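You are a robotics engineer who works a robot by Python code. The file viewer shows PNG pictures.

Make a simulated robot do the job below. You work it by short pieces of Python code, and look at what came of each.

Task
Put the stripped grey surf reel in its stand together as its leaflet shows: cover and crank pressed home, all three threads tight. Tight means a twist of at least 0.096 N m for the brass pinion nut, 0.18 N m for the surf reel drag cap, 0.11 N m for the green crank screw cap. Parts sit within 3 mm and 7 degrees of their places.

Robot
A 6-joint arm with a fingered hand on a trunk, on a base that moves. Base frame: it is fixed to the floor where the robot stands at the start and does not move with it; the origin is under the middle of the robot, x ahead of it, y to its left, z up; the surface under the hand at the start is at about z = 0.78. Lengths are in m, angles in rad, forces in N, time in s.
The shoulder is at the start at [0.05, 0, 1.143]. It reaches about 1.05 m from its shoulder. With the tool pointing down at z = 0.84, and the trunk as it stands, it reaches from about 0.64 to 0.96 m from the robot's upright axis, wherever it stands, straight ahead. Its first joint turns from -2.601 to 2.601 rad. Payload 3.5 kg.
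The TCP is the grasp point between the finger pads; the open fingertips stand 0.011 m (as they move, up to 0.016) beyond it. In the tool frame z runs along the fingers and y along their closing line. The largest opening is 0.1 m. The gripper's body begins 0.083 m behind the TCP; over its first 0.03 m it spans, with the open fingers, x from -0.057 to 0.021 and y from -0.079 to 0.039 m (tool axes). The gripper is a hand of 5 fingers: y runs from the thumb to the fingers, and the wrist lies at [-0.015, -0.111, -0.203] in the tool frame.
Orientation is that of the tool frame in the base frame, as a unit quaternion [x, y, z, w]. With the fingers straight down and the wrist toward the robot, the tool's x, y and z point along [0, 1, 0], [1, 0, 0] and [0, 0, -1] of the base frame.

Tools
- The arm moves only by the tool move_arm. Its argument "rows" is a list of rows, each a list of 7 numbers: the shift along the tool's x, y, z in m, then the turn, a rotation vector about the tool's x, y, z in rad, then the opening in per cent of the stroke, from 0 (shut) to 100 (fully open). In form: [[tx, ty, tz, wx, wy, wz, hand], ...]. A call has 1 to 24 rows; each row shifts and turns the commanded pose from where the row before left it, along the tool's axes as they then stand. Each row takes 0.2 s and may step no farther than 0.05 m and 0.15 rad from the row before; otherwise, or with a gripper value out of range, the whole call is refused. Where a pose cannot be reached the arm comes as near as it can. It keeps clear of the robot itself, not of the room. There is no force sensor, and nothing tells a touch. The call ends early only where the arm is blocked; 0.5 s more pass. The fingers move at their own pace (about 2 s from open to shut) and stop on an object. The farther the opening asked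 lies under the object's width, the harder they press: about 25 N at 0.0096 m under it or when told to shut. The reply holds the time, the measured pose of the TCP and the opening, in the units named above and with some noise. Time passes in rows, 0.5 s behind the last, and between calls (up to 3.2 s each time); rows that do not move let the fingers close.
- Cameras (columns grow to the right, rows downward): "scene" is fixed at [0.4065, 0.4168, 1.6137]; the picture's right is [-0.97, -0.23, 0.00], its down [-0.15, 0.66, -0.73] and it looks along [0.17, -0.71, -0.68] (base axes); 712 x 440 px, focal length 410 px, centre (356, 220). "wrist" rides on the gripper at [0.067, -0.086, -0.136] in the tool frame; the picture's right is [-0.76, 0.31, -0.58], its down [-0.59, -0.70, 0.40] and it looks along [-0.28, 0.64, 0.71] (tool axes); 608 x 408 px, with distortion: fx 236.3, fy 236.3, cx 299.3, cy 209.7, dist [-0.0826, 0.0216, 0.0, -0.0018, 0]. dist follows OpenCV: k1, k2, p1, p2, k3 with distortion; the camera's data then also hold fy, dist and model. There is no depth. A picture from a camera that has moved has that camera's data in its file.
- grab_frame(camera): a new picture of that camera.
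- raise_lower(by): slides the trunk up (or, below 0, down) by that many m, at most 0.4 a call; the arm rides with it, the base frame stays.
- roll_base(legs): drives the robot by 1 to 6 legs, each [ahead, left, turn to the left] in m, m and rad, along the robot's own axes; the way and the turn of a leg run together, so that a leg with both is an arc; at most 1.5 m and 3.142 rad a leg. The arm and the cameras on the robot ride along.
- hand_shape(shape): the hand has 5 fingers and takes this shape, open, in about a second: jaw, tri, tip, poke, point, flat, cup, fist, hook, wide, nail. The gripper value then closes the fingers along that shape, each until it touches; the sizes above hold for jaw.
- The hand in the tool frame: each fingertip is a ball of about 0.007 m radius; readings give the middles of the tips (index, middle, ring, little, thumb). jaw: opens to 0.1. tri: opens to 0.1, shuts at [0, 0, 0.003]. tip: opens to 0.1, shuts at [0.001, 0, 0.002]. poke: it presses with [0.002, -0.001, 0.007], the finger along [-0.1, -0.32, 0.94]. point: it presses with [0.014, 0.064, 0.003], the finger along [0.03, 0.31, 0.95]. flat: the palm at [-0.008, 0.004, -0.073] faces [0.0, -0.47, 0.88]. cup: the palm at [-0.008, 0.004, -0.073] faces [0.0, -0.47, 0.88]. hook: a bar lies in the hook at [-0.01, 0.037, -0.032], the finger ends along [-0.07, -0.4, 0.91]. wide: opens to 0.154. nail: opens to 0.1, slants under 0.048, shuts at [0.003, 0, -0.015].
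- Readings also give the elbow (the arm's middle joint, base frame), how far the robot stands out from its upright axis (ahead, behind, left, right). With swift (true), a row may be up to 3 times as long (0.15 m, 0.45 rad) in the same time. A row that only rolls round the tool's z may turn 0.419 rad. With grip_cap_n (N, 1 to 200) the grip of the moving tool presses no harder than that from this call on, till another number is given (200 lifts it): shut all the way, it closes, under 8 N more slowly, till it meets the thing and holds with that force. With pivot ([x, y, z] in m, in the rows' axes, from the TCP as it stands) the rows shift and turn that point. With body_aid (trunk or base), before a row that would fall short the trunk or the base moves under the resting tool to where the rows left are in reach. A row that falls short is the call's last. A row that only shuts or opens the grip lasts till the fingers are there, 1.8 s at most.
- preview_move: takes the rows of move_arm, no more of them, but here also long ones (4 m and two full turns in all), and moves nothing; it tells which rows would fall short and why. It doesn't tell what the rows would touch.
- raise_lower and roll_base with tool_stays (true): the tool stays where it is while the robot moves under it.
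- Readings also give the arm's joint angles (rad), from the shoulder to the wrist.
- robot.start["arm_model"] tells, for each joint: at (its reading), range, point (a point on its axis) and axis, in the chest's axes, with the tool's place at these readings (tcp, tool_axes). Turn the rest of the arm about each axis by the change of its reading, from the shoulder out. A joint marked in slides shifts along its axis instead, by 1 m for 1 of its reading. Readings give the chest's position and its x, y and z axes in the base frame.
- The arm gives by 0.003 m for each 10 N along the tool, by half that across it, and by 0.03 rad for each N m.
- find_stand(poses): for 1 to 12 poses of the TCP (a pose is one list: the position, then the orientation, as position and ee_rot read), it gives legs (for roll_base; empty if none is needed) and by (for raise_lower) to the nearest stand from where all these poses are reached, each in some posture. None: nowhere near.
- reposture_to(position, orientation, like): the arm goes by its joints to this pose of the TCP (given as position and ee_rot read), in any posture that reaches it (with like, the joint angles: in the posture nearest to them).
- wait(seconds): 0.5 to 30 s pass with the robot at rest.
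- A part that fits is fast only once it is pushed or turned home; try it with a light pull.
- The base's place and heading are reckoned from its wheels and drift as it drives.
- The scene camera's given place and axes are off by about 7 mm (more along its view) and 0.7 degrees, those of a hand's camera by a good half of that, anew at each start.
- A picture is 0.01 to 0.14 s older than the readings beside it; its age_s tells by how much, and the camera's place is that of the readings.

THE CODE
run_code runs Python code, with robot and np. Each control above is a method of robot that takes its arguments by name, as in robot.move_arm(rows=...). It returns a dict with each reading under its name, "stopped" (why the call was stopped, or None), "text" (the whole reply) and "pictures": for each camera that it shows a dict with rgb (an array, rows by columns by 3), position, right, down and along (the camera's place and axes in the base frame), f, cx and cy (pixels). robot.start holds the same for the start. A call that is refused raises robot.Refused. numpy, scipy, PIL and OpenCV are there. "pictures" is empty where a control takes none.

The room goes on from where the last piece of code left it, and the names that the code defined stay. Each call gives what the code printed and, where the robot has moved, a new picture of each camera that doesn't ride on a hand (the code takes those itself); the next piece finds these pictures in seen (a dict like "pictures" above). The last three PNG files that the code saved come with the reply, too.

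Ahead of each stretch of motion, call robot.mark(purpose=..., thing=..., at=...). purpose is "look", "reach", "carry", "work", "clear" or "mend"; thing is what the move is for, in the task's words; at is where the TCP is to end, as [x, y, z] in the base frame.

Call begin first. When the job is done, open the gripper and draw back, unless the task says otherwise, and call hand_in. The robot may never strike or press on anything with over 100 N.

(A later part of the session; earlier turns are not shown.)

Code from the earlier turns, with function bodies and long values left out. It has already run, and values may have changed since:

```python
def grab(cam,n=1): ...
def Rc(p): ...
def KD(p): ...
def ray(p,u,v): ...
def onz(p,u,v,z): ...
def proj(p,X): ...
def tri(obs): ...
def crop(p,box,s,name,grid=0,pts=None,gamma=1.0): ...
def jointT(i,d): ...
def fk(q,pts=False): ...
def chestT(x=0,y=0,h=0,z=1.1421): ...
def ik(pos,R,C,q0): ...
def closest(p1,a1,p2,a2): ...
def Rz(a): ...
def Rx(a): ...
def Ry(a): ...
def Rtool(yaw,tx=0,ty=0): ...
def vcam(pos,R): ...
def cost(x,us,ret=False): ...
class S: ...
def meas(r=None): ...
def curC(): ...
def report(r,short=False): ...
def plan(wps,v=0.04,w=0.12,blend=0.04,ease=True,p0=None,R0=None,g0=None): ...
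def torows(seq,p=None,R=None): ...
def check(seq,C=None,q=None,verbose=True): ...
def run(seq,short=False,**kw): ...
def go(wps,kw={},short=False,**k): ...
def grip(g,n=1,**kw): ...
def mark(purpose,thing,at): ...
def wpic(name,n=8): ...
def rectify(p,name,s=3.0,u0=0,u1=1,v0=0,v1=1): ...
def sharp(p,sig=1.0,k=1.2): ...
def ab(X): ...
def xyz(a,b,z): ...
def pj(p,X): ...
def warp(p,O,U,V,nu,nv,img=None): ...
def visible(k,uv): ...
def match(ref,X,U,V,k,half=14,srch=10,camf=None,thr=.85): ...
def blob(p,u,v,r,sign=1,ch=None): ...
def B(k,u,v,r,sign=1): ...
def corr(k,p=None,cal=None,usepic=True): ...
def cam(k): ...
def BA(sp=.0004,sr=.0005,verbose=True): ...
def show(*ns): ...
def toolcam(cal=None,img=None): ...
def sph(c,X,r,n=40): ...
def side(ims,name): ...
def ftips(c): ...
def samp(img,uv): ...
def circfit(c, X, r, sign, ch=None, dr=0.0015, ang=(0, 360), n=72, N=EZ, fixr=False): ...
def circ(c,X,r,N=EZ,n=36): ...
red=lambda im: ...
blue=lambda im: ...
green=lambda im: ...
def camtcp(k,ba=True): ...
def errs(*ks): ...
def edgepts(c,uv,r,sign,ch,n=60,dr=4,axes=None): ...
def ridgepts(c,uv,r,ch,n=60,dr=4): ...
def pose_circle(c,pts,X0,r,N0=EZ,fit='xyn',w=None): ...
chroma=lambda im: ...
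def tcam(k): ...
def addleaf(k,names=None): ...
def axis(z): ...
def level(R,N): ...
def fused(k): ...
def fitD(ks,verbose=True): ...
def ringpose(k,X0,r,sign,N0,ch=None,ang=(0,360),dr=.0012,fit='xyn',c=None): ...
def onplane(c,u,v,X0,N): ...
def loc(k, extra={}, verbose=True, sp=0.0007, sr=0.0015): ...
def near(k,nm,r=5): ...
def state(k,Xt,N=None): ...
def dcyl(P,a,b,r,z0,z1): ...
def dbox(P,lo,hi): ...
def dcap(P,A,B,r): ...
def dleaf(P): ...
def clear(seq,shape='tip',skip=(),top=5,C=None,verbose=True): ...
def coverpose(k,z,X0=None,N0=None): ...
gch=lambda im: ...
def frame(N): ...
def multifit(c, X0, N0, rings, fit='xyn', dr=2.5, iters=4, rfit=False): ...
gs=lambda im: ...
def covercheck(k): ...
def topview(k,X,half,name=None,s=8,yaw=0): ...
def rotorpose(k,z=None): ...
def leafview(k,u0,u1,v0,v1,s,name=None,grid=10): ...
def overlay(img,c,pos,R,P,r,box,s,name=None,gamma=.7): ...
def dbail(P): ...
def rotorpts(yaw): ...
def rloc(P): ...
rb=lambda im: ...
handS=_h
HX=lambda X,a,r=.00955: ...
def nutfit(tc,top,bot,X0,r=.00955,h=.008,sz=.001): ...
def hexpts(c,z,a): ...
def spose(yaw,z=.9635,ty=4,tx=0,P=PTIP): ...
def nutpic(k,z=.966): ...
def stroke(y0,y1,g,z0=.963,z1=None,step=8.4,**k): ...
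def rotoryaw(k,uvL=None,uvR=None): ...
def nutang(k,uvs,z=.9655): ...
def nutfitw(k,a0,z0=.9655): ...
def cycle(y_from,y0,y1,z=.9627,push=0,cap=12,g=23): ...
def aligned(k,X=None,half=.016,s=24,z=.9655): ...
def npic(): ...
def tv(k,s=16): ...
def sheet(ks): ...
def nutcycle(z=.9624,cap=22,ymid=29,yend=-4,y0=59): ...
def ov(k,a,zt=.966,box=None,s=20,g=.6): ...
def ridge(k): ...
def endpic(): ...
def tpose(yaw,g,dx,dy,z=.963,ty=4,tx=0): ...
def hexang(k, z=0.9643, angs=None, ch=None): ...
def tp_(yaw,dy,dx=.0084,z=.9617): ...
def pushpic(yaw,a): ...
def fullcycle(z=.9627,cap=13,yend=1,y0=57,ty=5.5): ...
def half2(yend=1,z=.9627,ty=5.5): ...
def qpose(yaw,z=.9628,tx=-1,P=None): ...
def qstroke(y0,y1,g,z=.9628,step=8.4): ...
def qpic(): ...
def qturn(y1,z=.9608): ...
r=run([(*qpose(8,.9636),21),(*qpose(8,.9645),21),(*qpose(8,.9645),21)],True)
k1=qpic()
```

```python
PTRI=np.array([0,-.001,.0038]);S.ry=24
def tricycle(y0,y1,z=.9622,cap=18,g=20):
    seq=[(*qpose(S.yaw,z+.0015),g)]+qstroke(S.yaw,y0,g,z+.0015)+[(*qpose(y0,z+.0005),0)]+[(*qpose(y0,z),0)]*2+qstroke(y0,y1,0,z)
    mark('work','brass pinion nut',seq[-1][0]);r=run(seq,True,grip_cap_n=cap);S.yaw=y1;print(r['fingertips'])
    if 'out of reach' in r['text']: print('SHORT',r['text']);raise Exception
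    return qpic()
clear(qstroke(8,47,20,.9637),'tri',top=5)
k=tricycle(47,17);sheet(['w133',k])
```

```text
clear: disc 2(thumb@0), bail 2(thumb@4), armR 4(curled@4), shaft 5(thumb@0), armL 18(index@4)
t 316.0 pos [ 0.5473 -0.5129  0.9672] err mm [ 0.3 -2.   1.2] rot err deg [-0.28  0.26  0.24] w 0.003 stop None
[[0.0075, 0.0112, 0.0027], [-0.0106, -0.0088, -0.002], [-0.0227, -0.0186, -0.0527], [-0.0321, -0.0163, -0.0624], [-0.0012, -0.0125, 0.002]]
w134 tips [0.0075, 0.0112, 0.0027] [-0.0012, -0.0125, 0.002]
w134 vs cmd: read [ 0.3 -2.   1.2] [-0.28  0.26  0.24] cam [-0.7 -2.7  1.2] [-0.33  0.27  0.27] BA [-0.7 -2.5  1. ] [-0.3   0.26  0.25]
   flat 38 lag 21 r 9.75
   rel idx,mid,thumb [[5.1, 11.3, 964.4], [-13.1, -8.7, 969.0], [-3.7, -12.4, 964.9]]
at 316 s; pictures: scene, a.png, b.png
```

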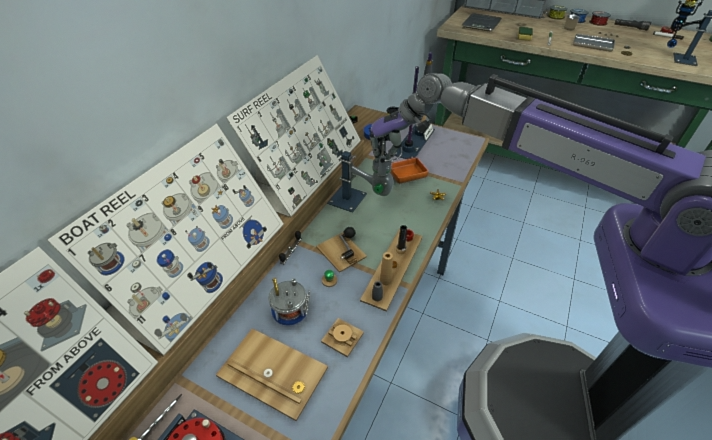

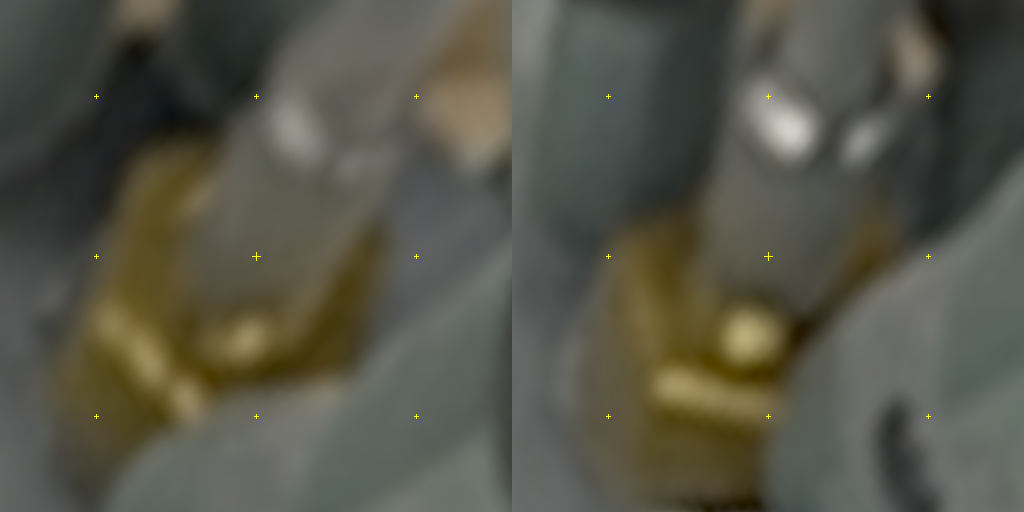

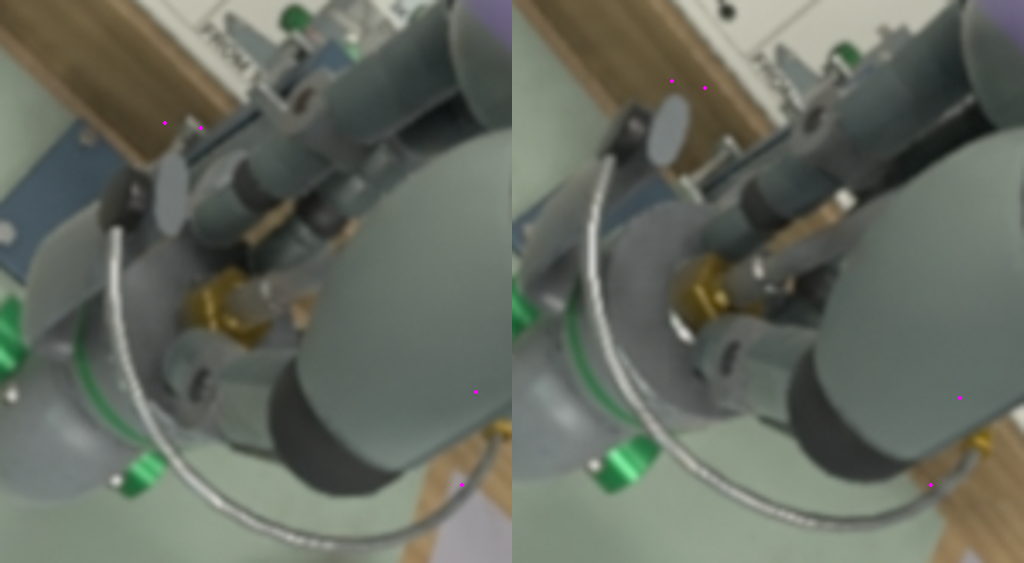

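```python
def offsq(y0,dy=-12,z=.9626,g=20,pre=True):
    global PTRI
    seq=[(*qpose(S.yaw,z+.0015),g)]*2;P0=PTRI.copy();P1=np.array([-.0044,-.0002,.0038]);n=max(2,int(np.ceil(abs(y0-S.yaw)/8.4)))
    seq+=[(*qpose(S.yaw+(y0-S.yaw)*t,z+.0015-.001*t,P=P0+(P1-P0)*t),g) for t in np.arange(1,n+1)/n];PTRI=P1
    mark('work','brass pinion nut',seq[-1][0]);r=run(seq,True);S.yaw=y0
    if 'out of reach' in r['text']: print('SHORT',r['text']);raise Exception
    return qpic()
def squeeze(dy=-12,z=.9618,g=20):
    y0=S.yaw;mark('work','brass pinion nut',qpose(y0+dy,z)[0])
    r=run([(*qpose(y0,z+.0005),0)]+[(*qpose(y0,z),0)]*3+qstroke(y0,y0+dy,0,z-.0005,step=4.1),True,grip_cap_n=200);S.yaw=y0+dy;print(r['fingertips']);return qpic()
k0=offsq(47);sheet(['w134',k0])
```

```text
t 317.8 pos [ 0.5453 -0.5075  0.9685] err mm [ 1.5 -0.3  1.6] rot err deg [-0.21  0.01 -0.08] w 0.0222 stop None
w135 tips [0.0079, 0.0167, 0.0045] [-0.0004, -0.0196, 0.003]
w135 vs cmd: read [ 1.5 -0.3  1.6] [-0.21  0.01 -0.08] cam [ 2.2 -1.3  0.8] [-0.25 -0.09 -0.03] BA [ 2.3 -1.4  0.3] [-0.29 -0.04 -0.03]
   flat 5 lag 18 r 9.34
   rel idx,mid,thumb [[9.9, 18.1, 962.9], [-6.9, 19.6, 963.8], [1.6, -18.2, 963.9]]
at 318 s; pictures: scene, a.png, b.png
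```

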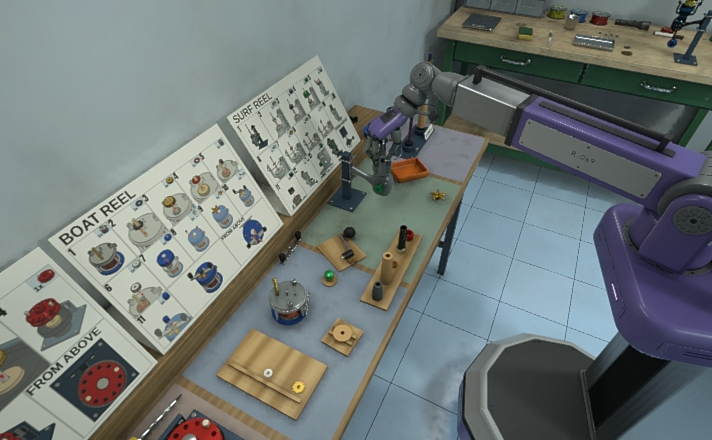

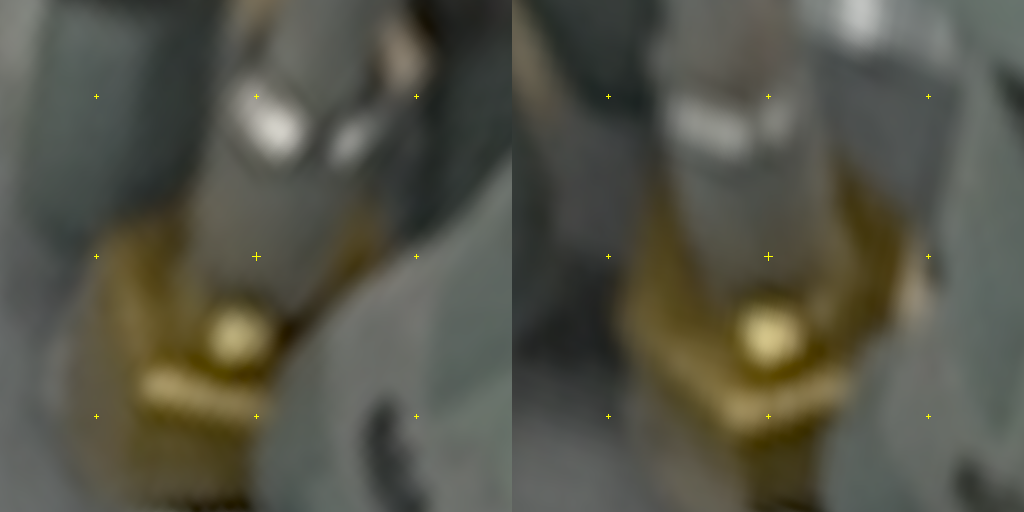

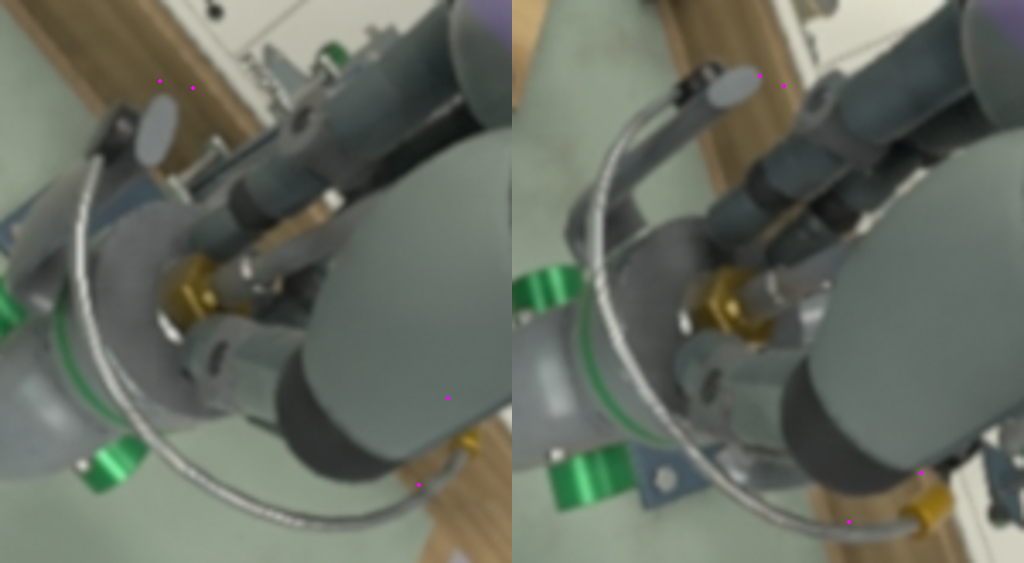

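```python
pu,Ru=spose(0,1.021,4)
mark('mend','brass pinion nut',pu)
seq=plan([(qpose(44,.975)[0],qpose(44)[1],18,.008),(qpose(30,1.002)[0],qpose(30)[1],18,.015),(pu,Ru,18,.02)],blend=.004,w=.145);clear(seq,'tri',top=4)
run(seq,True)
r=robot.hand_shape(shape='tip');S.g=100;S.yaw=0;report(r,True)
k=npic();wpic(k,16);loc(k);errs(k);print(ridge(k),ridge('w63'),ridge('w120'))
side([topview(k_,axis(.9655),.016,s=20,yaw=-14) for k_ in('w63','w120',k)],'a.png')
crop(sharp(cam(k)),(200,190,360,350),6,'b.png',grid=20,gamma=.8,pts=pj(cam(k),np.array(list(rotorpts(-104).values()))))
```

```text
clear: bail 3(thumb@0), shaft 5(index@1), disc 6(thumb@0), armR 10(curled@0)
t 319.8 pos [ 0.5471 -0.5114  1.026 ] err mm [ 0.6 -0.2  2. ] rot err deg [0.03 0.24 0.11] w 0.0167 stop None
t 320.7 pos [ 0.5478 -0.5111  1.0252] err mm [1.3 0.1 1.2] rot err deg [-0.04  0.33  0.11] w 0.0994 stop None
w136 tips [0.0019, 0.0548, -0.0003] [0.0008, -0.0563, 0.0028]
loc w136 40 rms 0.05 [-0.52  0.03  0.05] [ 0.01 -0.06 -0.08] {}
w136 vs cmd: read [1.3 0.1 1.2] [-0.04  0.33  0.11] cam [ 1.5 -1.8  0.5] [-0.05  0.34  0.25] BA [ 1.  -1.8  0.6] [-0.03  0.28  0.18]
(np.float64(143.09411419102426), np.float64(8.456793721323042), np.float64(0.5265048090325128), np.float64(-5.0)) (np.float64(126.8651705641725), np.float64(7.188868949322631), np.float64(0.5127959808717555), np.float64(-21.0)) (np.float64(175.40512511910816), np.float64(8.855100627420901), np.float64(0.5332286875542572), np.float64(22.0))
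at 321 s; pictures: scene, a.png, b.png
```

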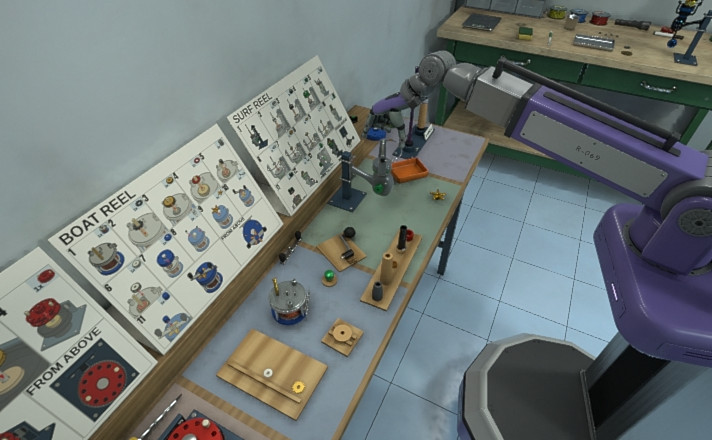

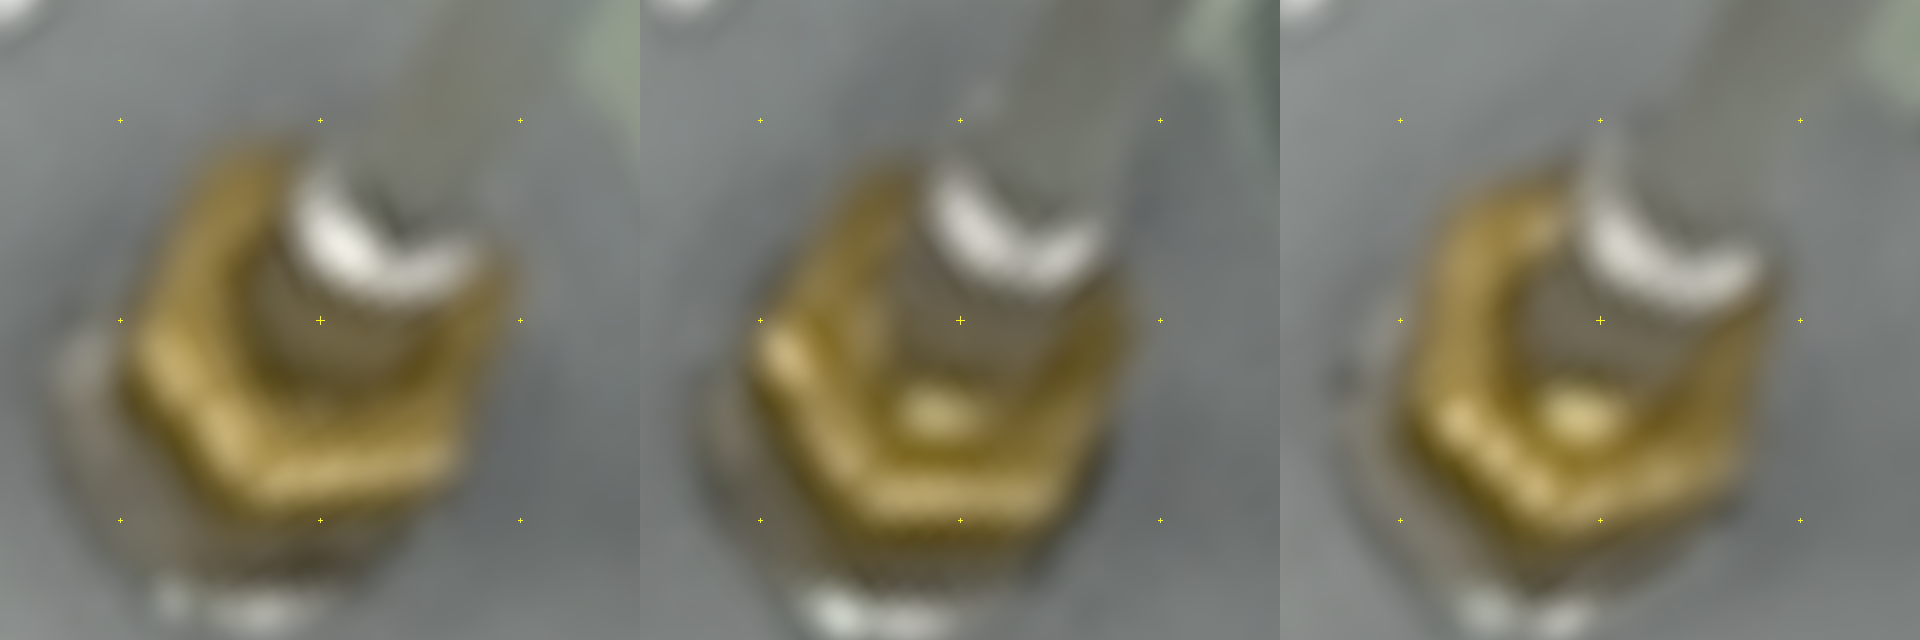

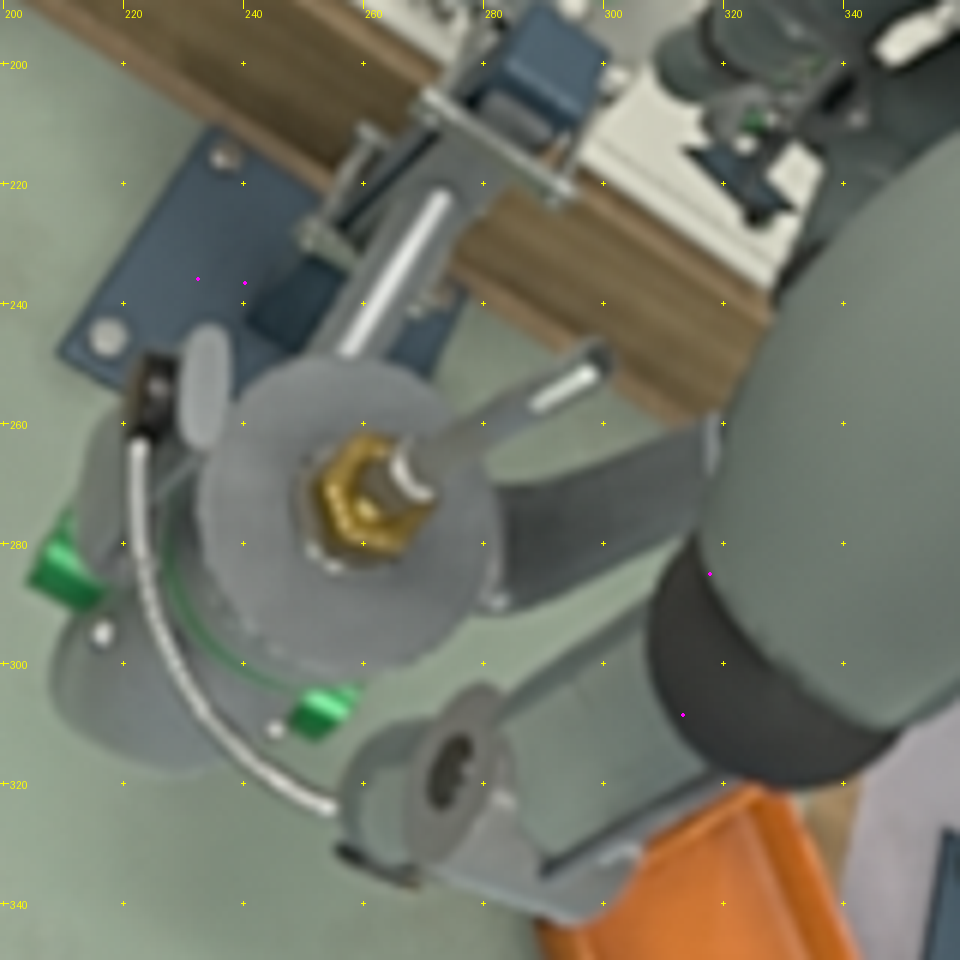

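```python
print(rotoryaw(k,(233.5,254)));S.ry=33
pd,Rd=spose(45,.964)
seq=plan([(spose(20,1.021)[0],spose(20)[1],50,.02),(spose(45,1.012)[0],Rd,21,.02),(pd+[0,0,.012],Rd,21,.014),(pd,Rd,21,.006)],blend=0.003)
clear(seq,'tip',top=5)
mark('reach','brass pinion nut',spose(24,.9626)[0])
run([(S.p,S.R,55)]+seq+stroke(45,24,21,.964,.963),True);S.yaw=24
k0,d=endpic()
mark('work','brass pinion nut',spose(-13,.9624)[0])
r=run([(*spose(24,.9625),0)]*2+stroke(24,-13,0,.9624,.9624),True,grip_cap_n=16);S.yaw=-13
k,d=endpic();errs(k0,k);sheet([k0,k])
```

```text
[(-79.9, 39.2)]
  clear: armR 2(curled@12), shaft 2(curled@9), disc 2(index@12), bail 3(thumb@12), armL 25(index@9)
t 325.9 pos [ 0.5474 -0.5114  0.9681] err mm [ 0.8 -0.4  2.1] rot err deg [ 0.17 -0.26  0.06] w 0.0201 stop None
w137 tips [-0.0001, 0.0178, 0.0033] [0.0, -0.0187, 0.0034]
   flat 19 lag -5 r 8.80
t 328.6 pos [ 0.546  -0.5115  0.9672] err mm [-0.5 -0.2  1.8] rot err deg [ 0.15 -0.08  0.15] w 0.0105 stop None
w138 tips [0.0028, 0.0105, 0.0028] [-0.0038, -0.0136, 0.0037]
   flat 0 lag 13 r 9.18
w137 vs cmd: read [ 0.8 -0.4  2.1] [ 0.17 -0.26  0.06] cam [ 1.  -0.6  0.6] [ 0.   -0.14 -0.06] BA [ 1.1 -1.   0.9] [-0.04 -0.21  0.01]
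w138 vs cmd: read [-0.5 -0.2  1.8] [ 0.15 -0.08  0.15] cam [-0.2 -0.2  1.5] [ 0.15 -0.11  0.06] BA [-0.1 -0.5  1.5] [ 0.14 -0.08  0.11]
at 329 s; pictures: scene, a.png, b.png
```

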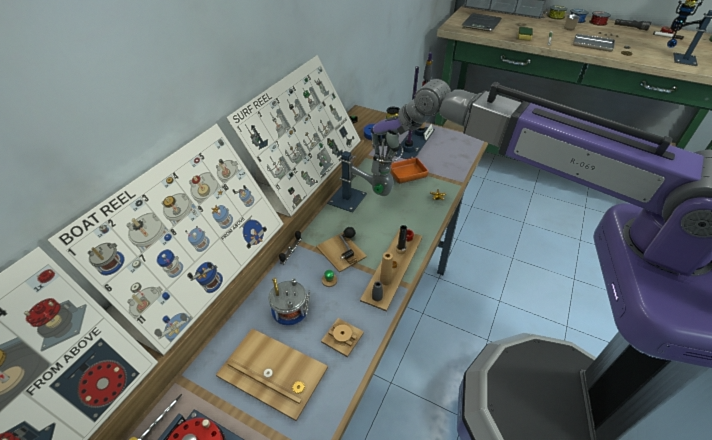

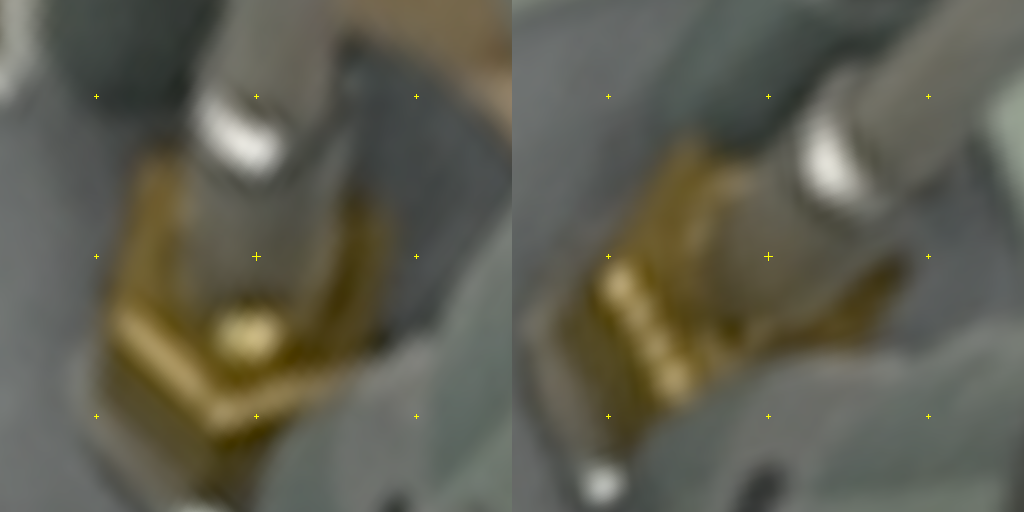

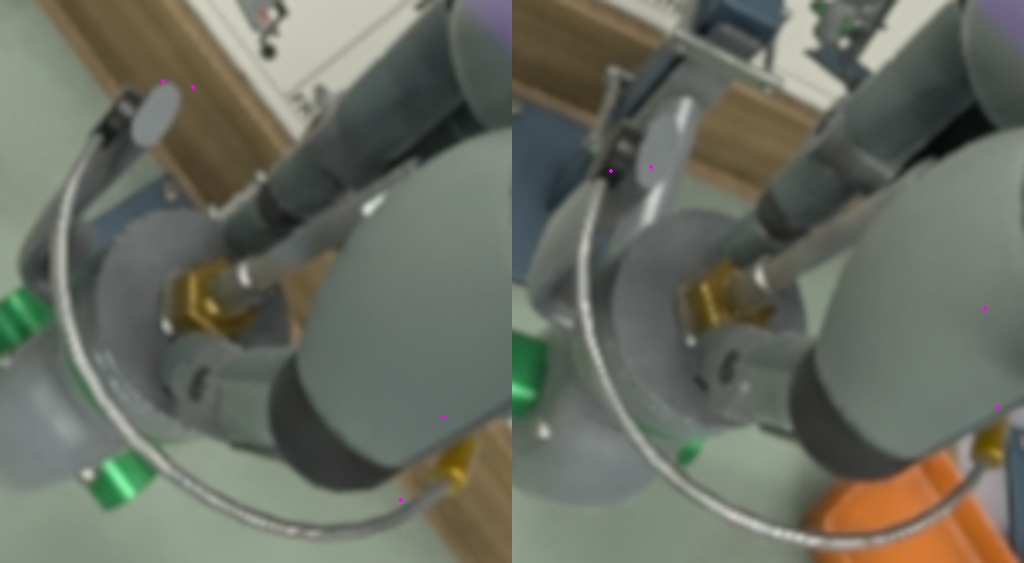

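```python
mark('work','brass pinion nut',spose(-23,.9618)[0])
r=run(stroke(-13,-23,0,.962,.9618,step=3.4),True,grip_cap_n=20);S.yaw=-23
k,d=endpic();errs(k);sheet(['w138',k])
```

```text
t 329.5 pos [ 0.5461 -0.5121  0.9677] err mm [-0.3 -0.7  2.9] rot err deg [-0.02  0.14  0.29] w 0.0097 stop None
w139 tips [0.0028, 0.0105, 0.0028] [-0.0008, -0.0136, 0.0032]
   flat 46 lag 9 r 9.24
w139 vs cmd: read [-0.3 -0.7  2.9] [-0.02  0.14  0.29] cam [-1.  -0.8  2.1] [-0.24  0.    0.21] BA [-0.9 -0.5  1.8] [-0.27  0.09  0.27]
at 329 s; pictures: scene, a.png, b.png
```

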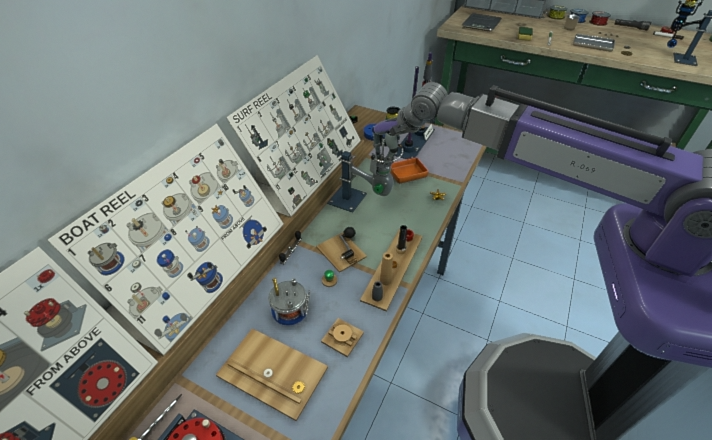

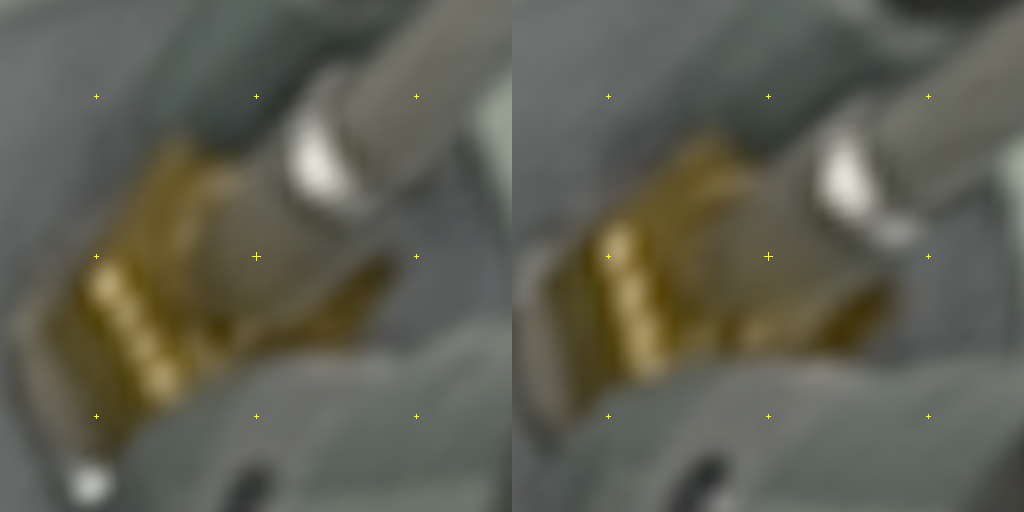

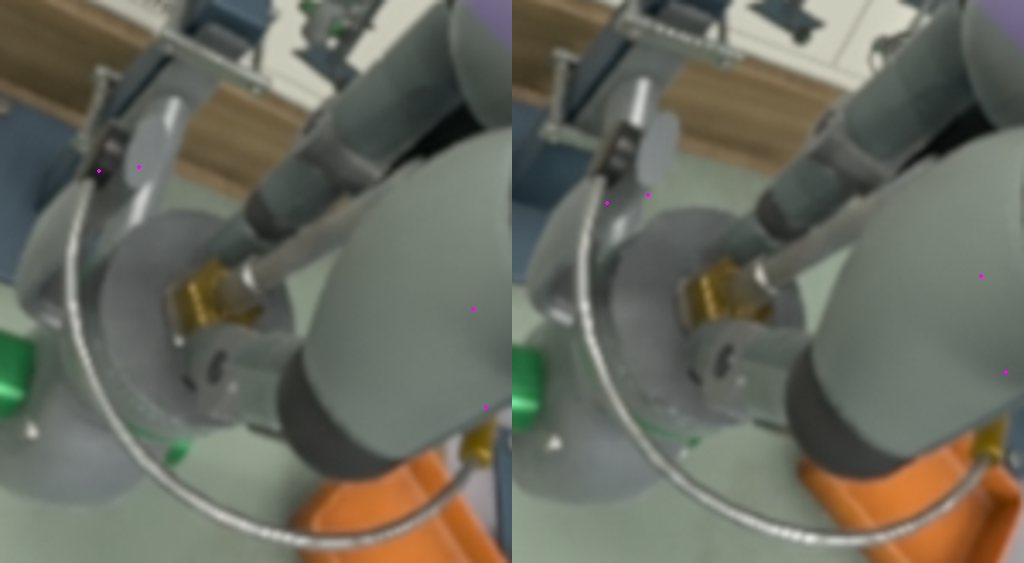

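```python
ks=[]
def nxt(k):
    a=ridge(k)[0]%60;return float(np.clip((a if a>25 else a+60)+6,35,58))
for ye in(-6,-6,18):
    y0=nxt(k);k,d=fullcycle(yend=ye,y0=y0,cap=16,ty=4,z=.9622);errs(k);ks.append(k)
    if not -6<d<17: break
sheet(ks)
```

```text
t 333.5 pos [ 0.5483 -0.5112  0.9659] err mm [1.8 0.1 0.7] rot err deg [-0.27  0.18 -0.04] w 0.0135 stop None
w140 tips [0.0034, 0.0113, 0.0027] [-0.0046, -0.014, 0.0024]
   flat 20 lag 26 r 9.54
w140 vs cmd: read [1.8 0.1 0.7] [-0.27  0.18 -0.04] cam [0.3 0.1 0.5] [-0.2   0.17 -0.13] BA [ 0.6 -0.3  1. ] [-0.23  0.15 -0.08]
at 334 s; pictures: scene, a.png, b.png
```

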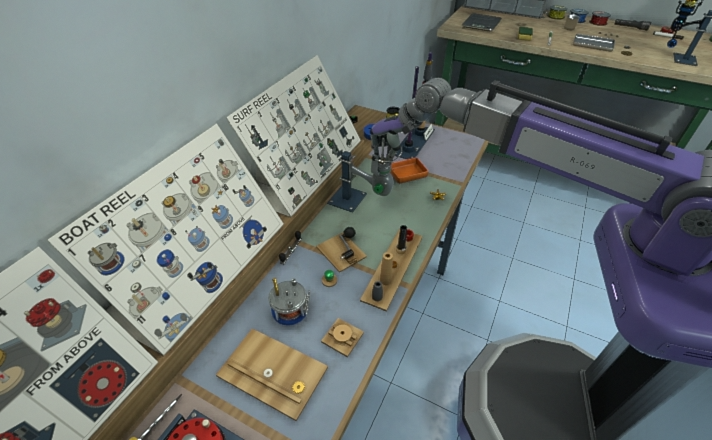

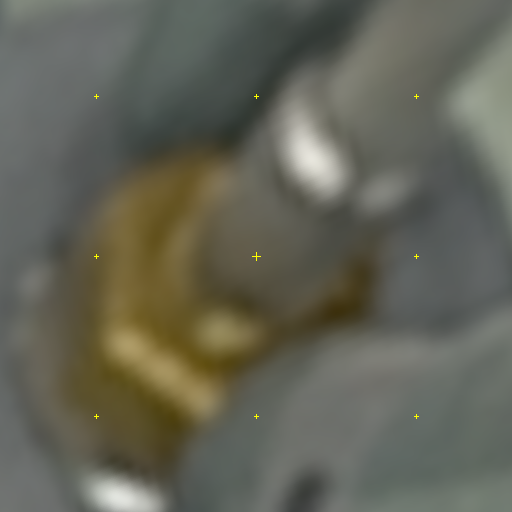

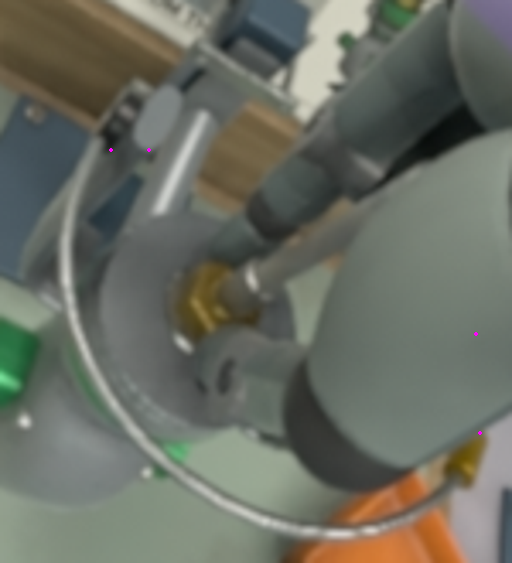

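```python
k0=k;k,d=fullcycle(yend=4,y0=32,cap=20,ty=4,z=.9618);errs(k);sheet([k0,k])
```

```text
t 336.5 pos [ 0.5484 -0.5122  0.9669] err mm [ 1.8 -1.   2.1] rot err deg [-0.08  0.2  -0.06] w 0.0177 stop None
w141 tips [0.0009, 0.0138, 0.0032] [-0.0006, -0.0198, 0.0027]
   flat 21 lag 17 r 9.34
w141 vs cmd: read [ 1.8 -1.   2.1] [-0.08  0.2  -0.06] cam [ 2.5 -2.   1.9] [-0.16  0.25 -0.13] BA [ 2.2 -1.   1.3] [-0.13  0.25 -0.14]
at 336 s; pictures: scene, a.png, b.png
```

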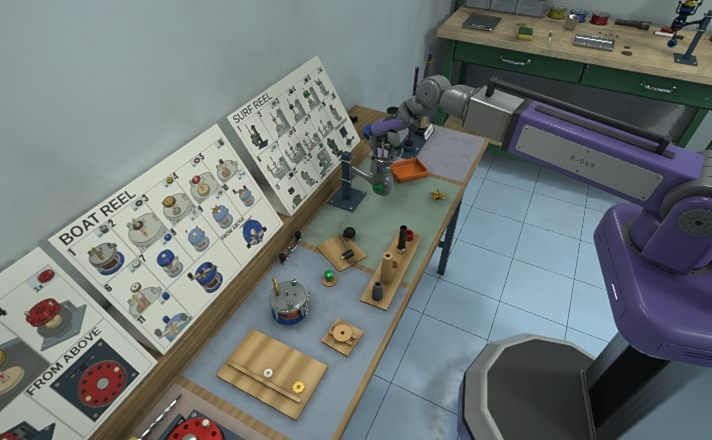

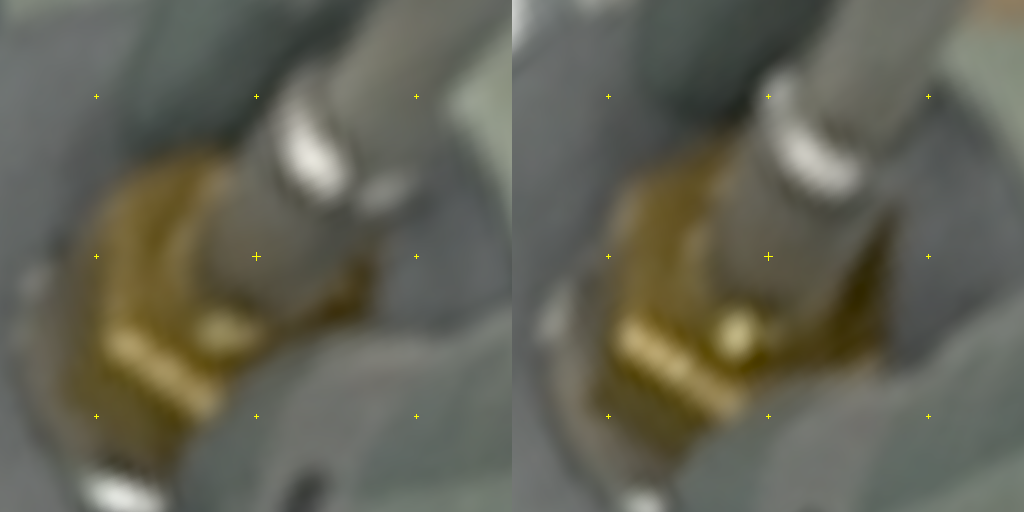

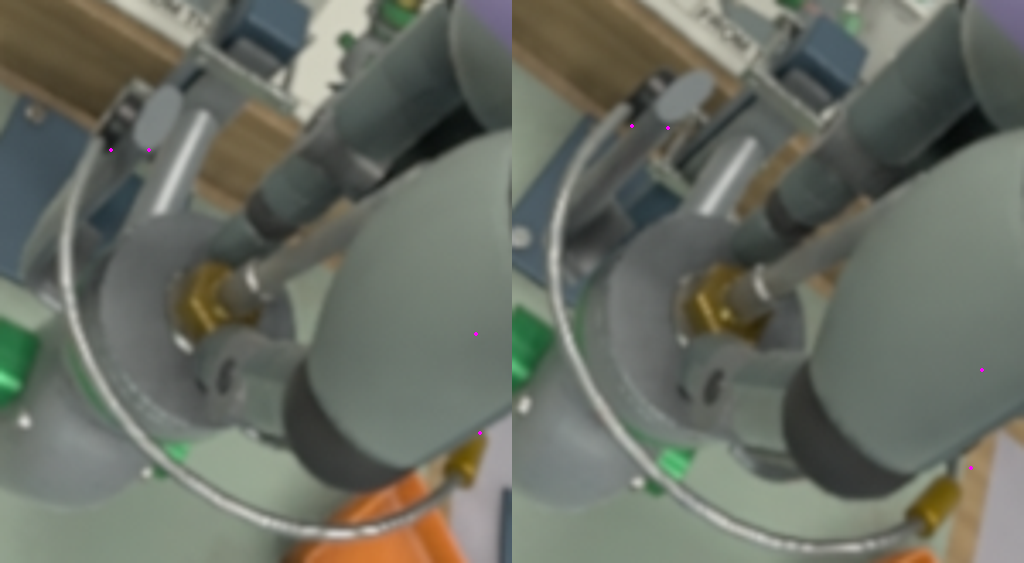

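```python
def cyc(y0,y1,z=.9622,cap=18,g=22,ty=4,hold=2):
    seq=[(S.p,S.R,g)]+stroke(S.yaw,y0,g,z+.001,z+.001,ty=ty);seq[-1]=(*spose(y0,z,ty),g)
    seq+=[(*spose(y0,z,ty),0)]*(1+hold)
    mark('work','brass pinion nut',spose(y1,z,ty)[0]);r=run(seq,True,grip_cap_n=cap);S.yaw=y0
    if 'out of reach' in r['text']: print('SHORT',r['text']);raise Exception
    for i in range(3):
        f=S.last['fingertips'];sep=f[0][1]-f[4][1];print('   sep',round(sep*1e3,1))
        if sep<.0285: break
        grip(0,2)
    r=run(stroke(y0,y1,0,z,z,ty=ty),True);S.yaw=y1
    return endpic()
k0=k;k,d=cyc(27,0);errs(k);sheet([k0,k])
```

```text
t 339.0 pos [ 0.5483 -0.5109  0.9671] err mm [1.7 0.1 1.9] rot err deg [0.04 0.36 0.18] w 0.0072 stop None
   sep 25.2
t 340.3 pos [ 0.5472 -0.5108  0.9672] err mm [0.7 0.4 2. ] rot err deg [0.12 0.31 0.11] w 0.0059 stop None
w142 tips [0.0012, 0.0099, 0.0018] [-0.0055, -0.0132, 0.0022]
   flat 22 lag 22 r 9.54
w142 vs cmd: read [0.7 0.4 2. ] [0.12 0.31 0.11] cam [0.4 1.6 1.3] [0.08 0.27 0.02] BA [1.5 1.1 1.4] [0.1  0.24 0.05]
at 340 s; pictures: scene, a.png, b.png
```

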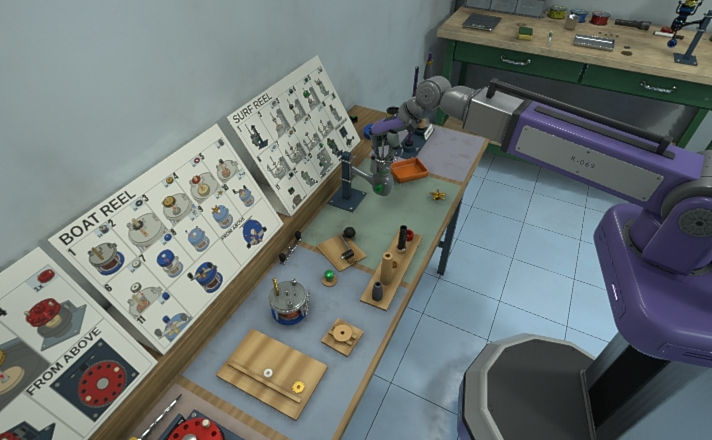

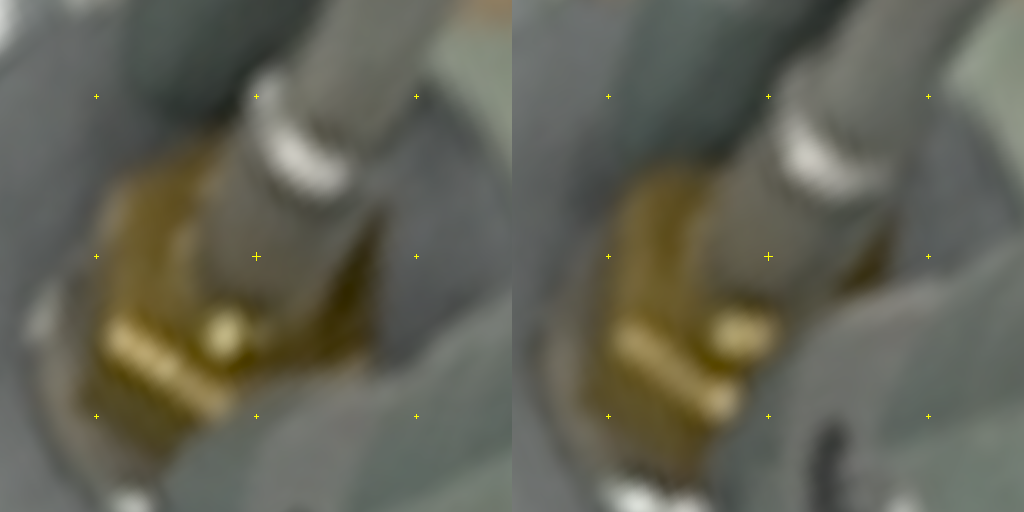

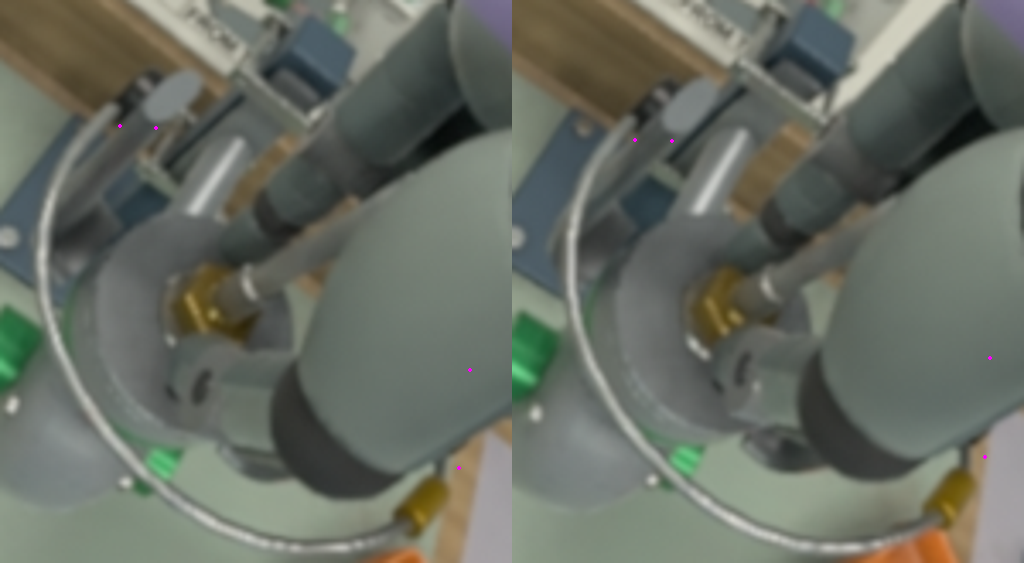

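```python
_handS=handS
def handS(g,shape='tip'):
    nm,P,r=_handS(g,shape)
    if shape=='tri':
        P=P.copy();i=np.array([n=='index' for n in nm]);P[i,0]=.0092;m=np.array([n=='middle' for n in nm]);P[m,0]=-.009
    return nm,P,r
seq=[(S.p,S.R,22)]+stroke(0,59,22,.9636,.964);p,R,g=seq[-1];seq[-2]=(seq[-2][0]-R[:,0]*.001,seq[-2][1],g);seq[-1]=(p-R[:,0]*.002,R,g)
mark('mend','rotor',seq[-1][0]);run(seq,True)
pu,Ru=spose(31,1.021,0,-1)
seq=plan([(spose(54,.975)[0],spose(54)[1],19,.008),(spose(45,1.0)[0],spose(45)[1],18,.015),(pu,Ru,18,.02)],blend=.004,w=.145)
mark('reach','brass pinion nut',pu);run(seq,True);S.yaw=31
r=robot.hand_shape(shape='tri');S.g=100;report(r,True)
k=npic();loc(k);errs(k);print(ridge(k));c=cam(k)
side([topview(k,axis(.9635),.016,s=24,yaw=-14),crop(sharp(c),(190,180,370,360),4.3,None,grid=20,gamma=.8,pts=pj(c,np.array(list(rotorpts(-104).values()))))],'a.png')
```

```text
t 343.6 pos [ 0.5505 -0.5126  0.9689] err mm [ 2.5 -0.5  2. ] rot err deg [ 0.04  0.2  -0.07] w 0.0226 stop None
t 345.3 pos [ 0.5491 -0.5116  1.0248] err mm [ 2.6 -0.8  0.8] rot err deg [-0.06 -0.07 -0.08] w 0.0157 stop None
t 346.2 pos [ 0.5492 -0.5117  1.0248] err mm [ 2.7 -0.9  0.8] rot err deg [ 0.1  -0.05  0.09] w 0.0961 stop None
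w143 tips [0.008, 0.0548, 0.0003] [0.0001, -0.0553, 0.0042]
loc w143 26 rms 0.04 [0.4  0.01 0.3 ] [ 0.04 -0.05 -0.02] {}
w143 vs cmd: read [ 2.7 -0.9  0.8] [ 0.1  -0.05  0.09] cam [ 1.  -1.7 -0.3] [-0.01  0.05  0.18] BA [ 1.5 -1.6  0. ] [ 0.04 -0.01  0.16]
(np.float64(149.14507943897243), np.float64(8.461412180367773), np.float64(0.5245660913594349), np.float64(-27.0))
at 346 s; pictures: scene, a.png
```

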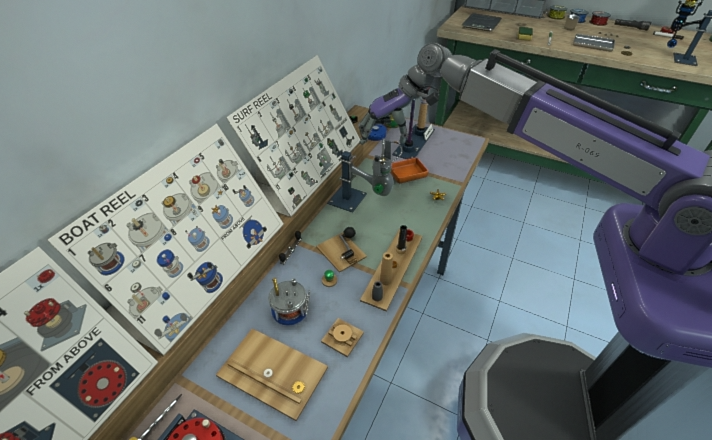

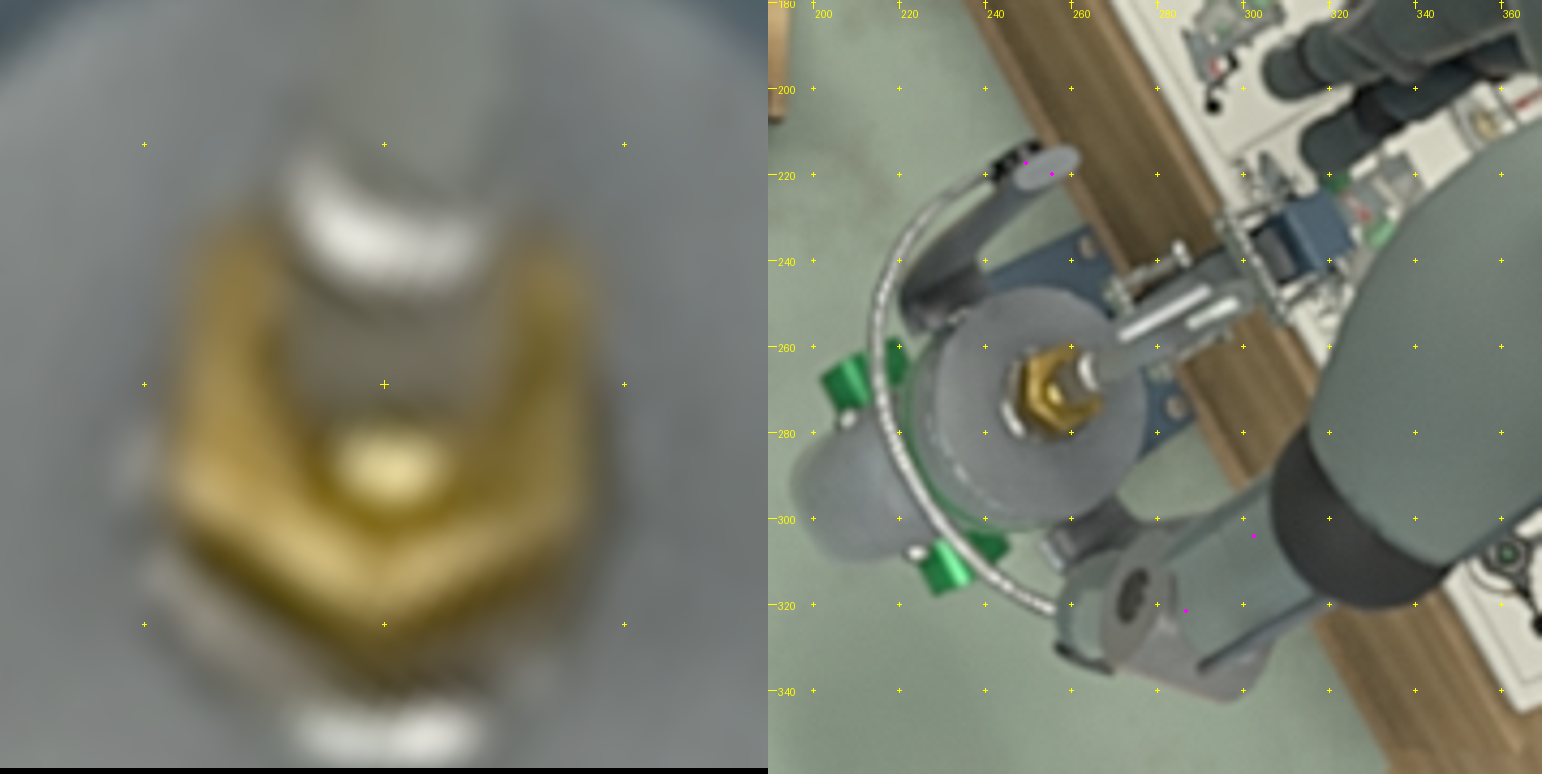

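```python
S.p=S.p+np.array([.0012,-.0009,.0004]);S.ry=0
PTRI=np.array([-.0044,-.0005,.0038])
pd,Rd=qpose(37,.963)
seq=plan([(pd+[0,0,.05],Rd,20,.018),(pd+[0,0,.010],Rd,20,.014),(pd,Rd,20,.006)],blend=.003,g0=20)
clear(seq,'tri',top=6)
mark('reach','brass pinion nut',pd);run([(S.p,S.R,20)]+seq,True);S.yaw=37
k=qpic();sheet([k])
```

```text
clear: bail 1(thumb@6), disc 1(thumb@6), armL 2(index@6), shaft 6(middle@4), armR 6(curled@6), body 29(thumb@6)
t 349.9 pos [ 0.5468 -0.5064  0.9665] err mm [ 2.   0.3 -0.3] rot err deg [-0.07  0.16  0.1 ] w 0.0182 stop None
w144 tips [0.0088, 0.0172, 0.0035] [-0.0005, -0.0172, 0.0033]
w144 vs cmd: read [ 2.   0.3 -0.3] [-0.07  0.16  0.1 ] cam [ 2.5 -0.8  0.9] [-0.05  0.02 -0.06] BA [ 1.3 -0.5  0.2] [-0.03  0.05 -0.01]
   flat 25 lag -12 r 9.00
   rel idx,mid,thumb [[12.2, 18.7, 963.8], [-5.8, 18.7, 962.7], [2.9, -15.7, 963.4]]
at 350 s; pictures: scene, a.png, b.png
```

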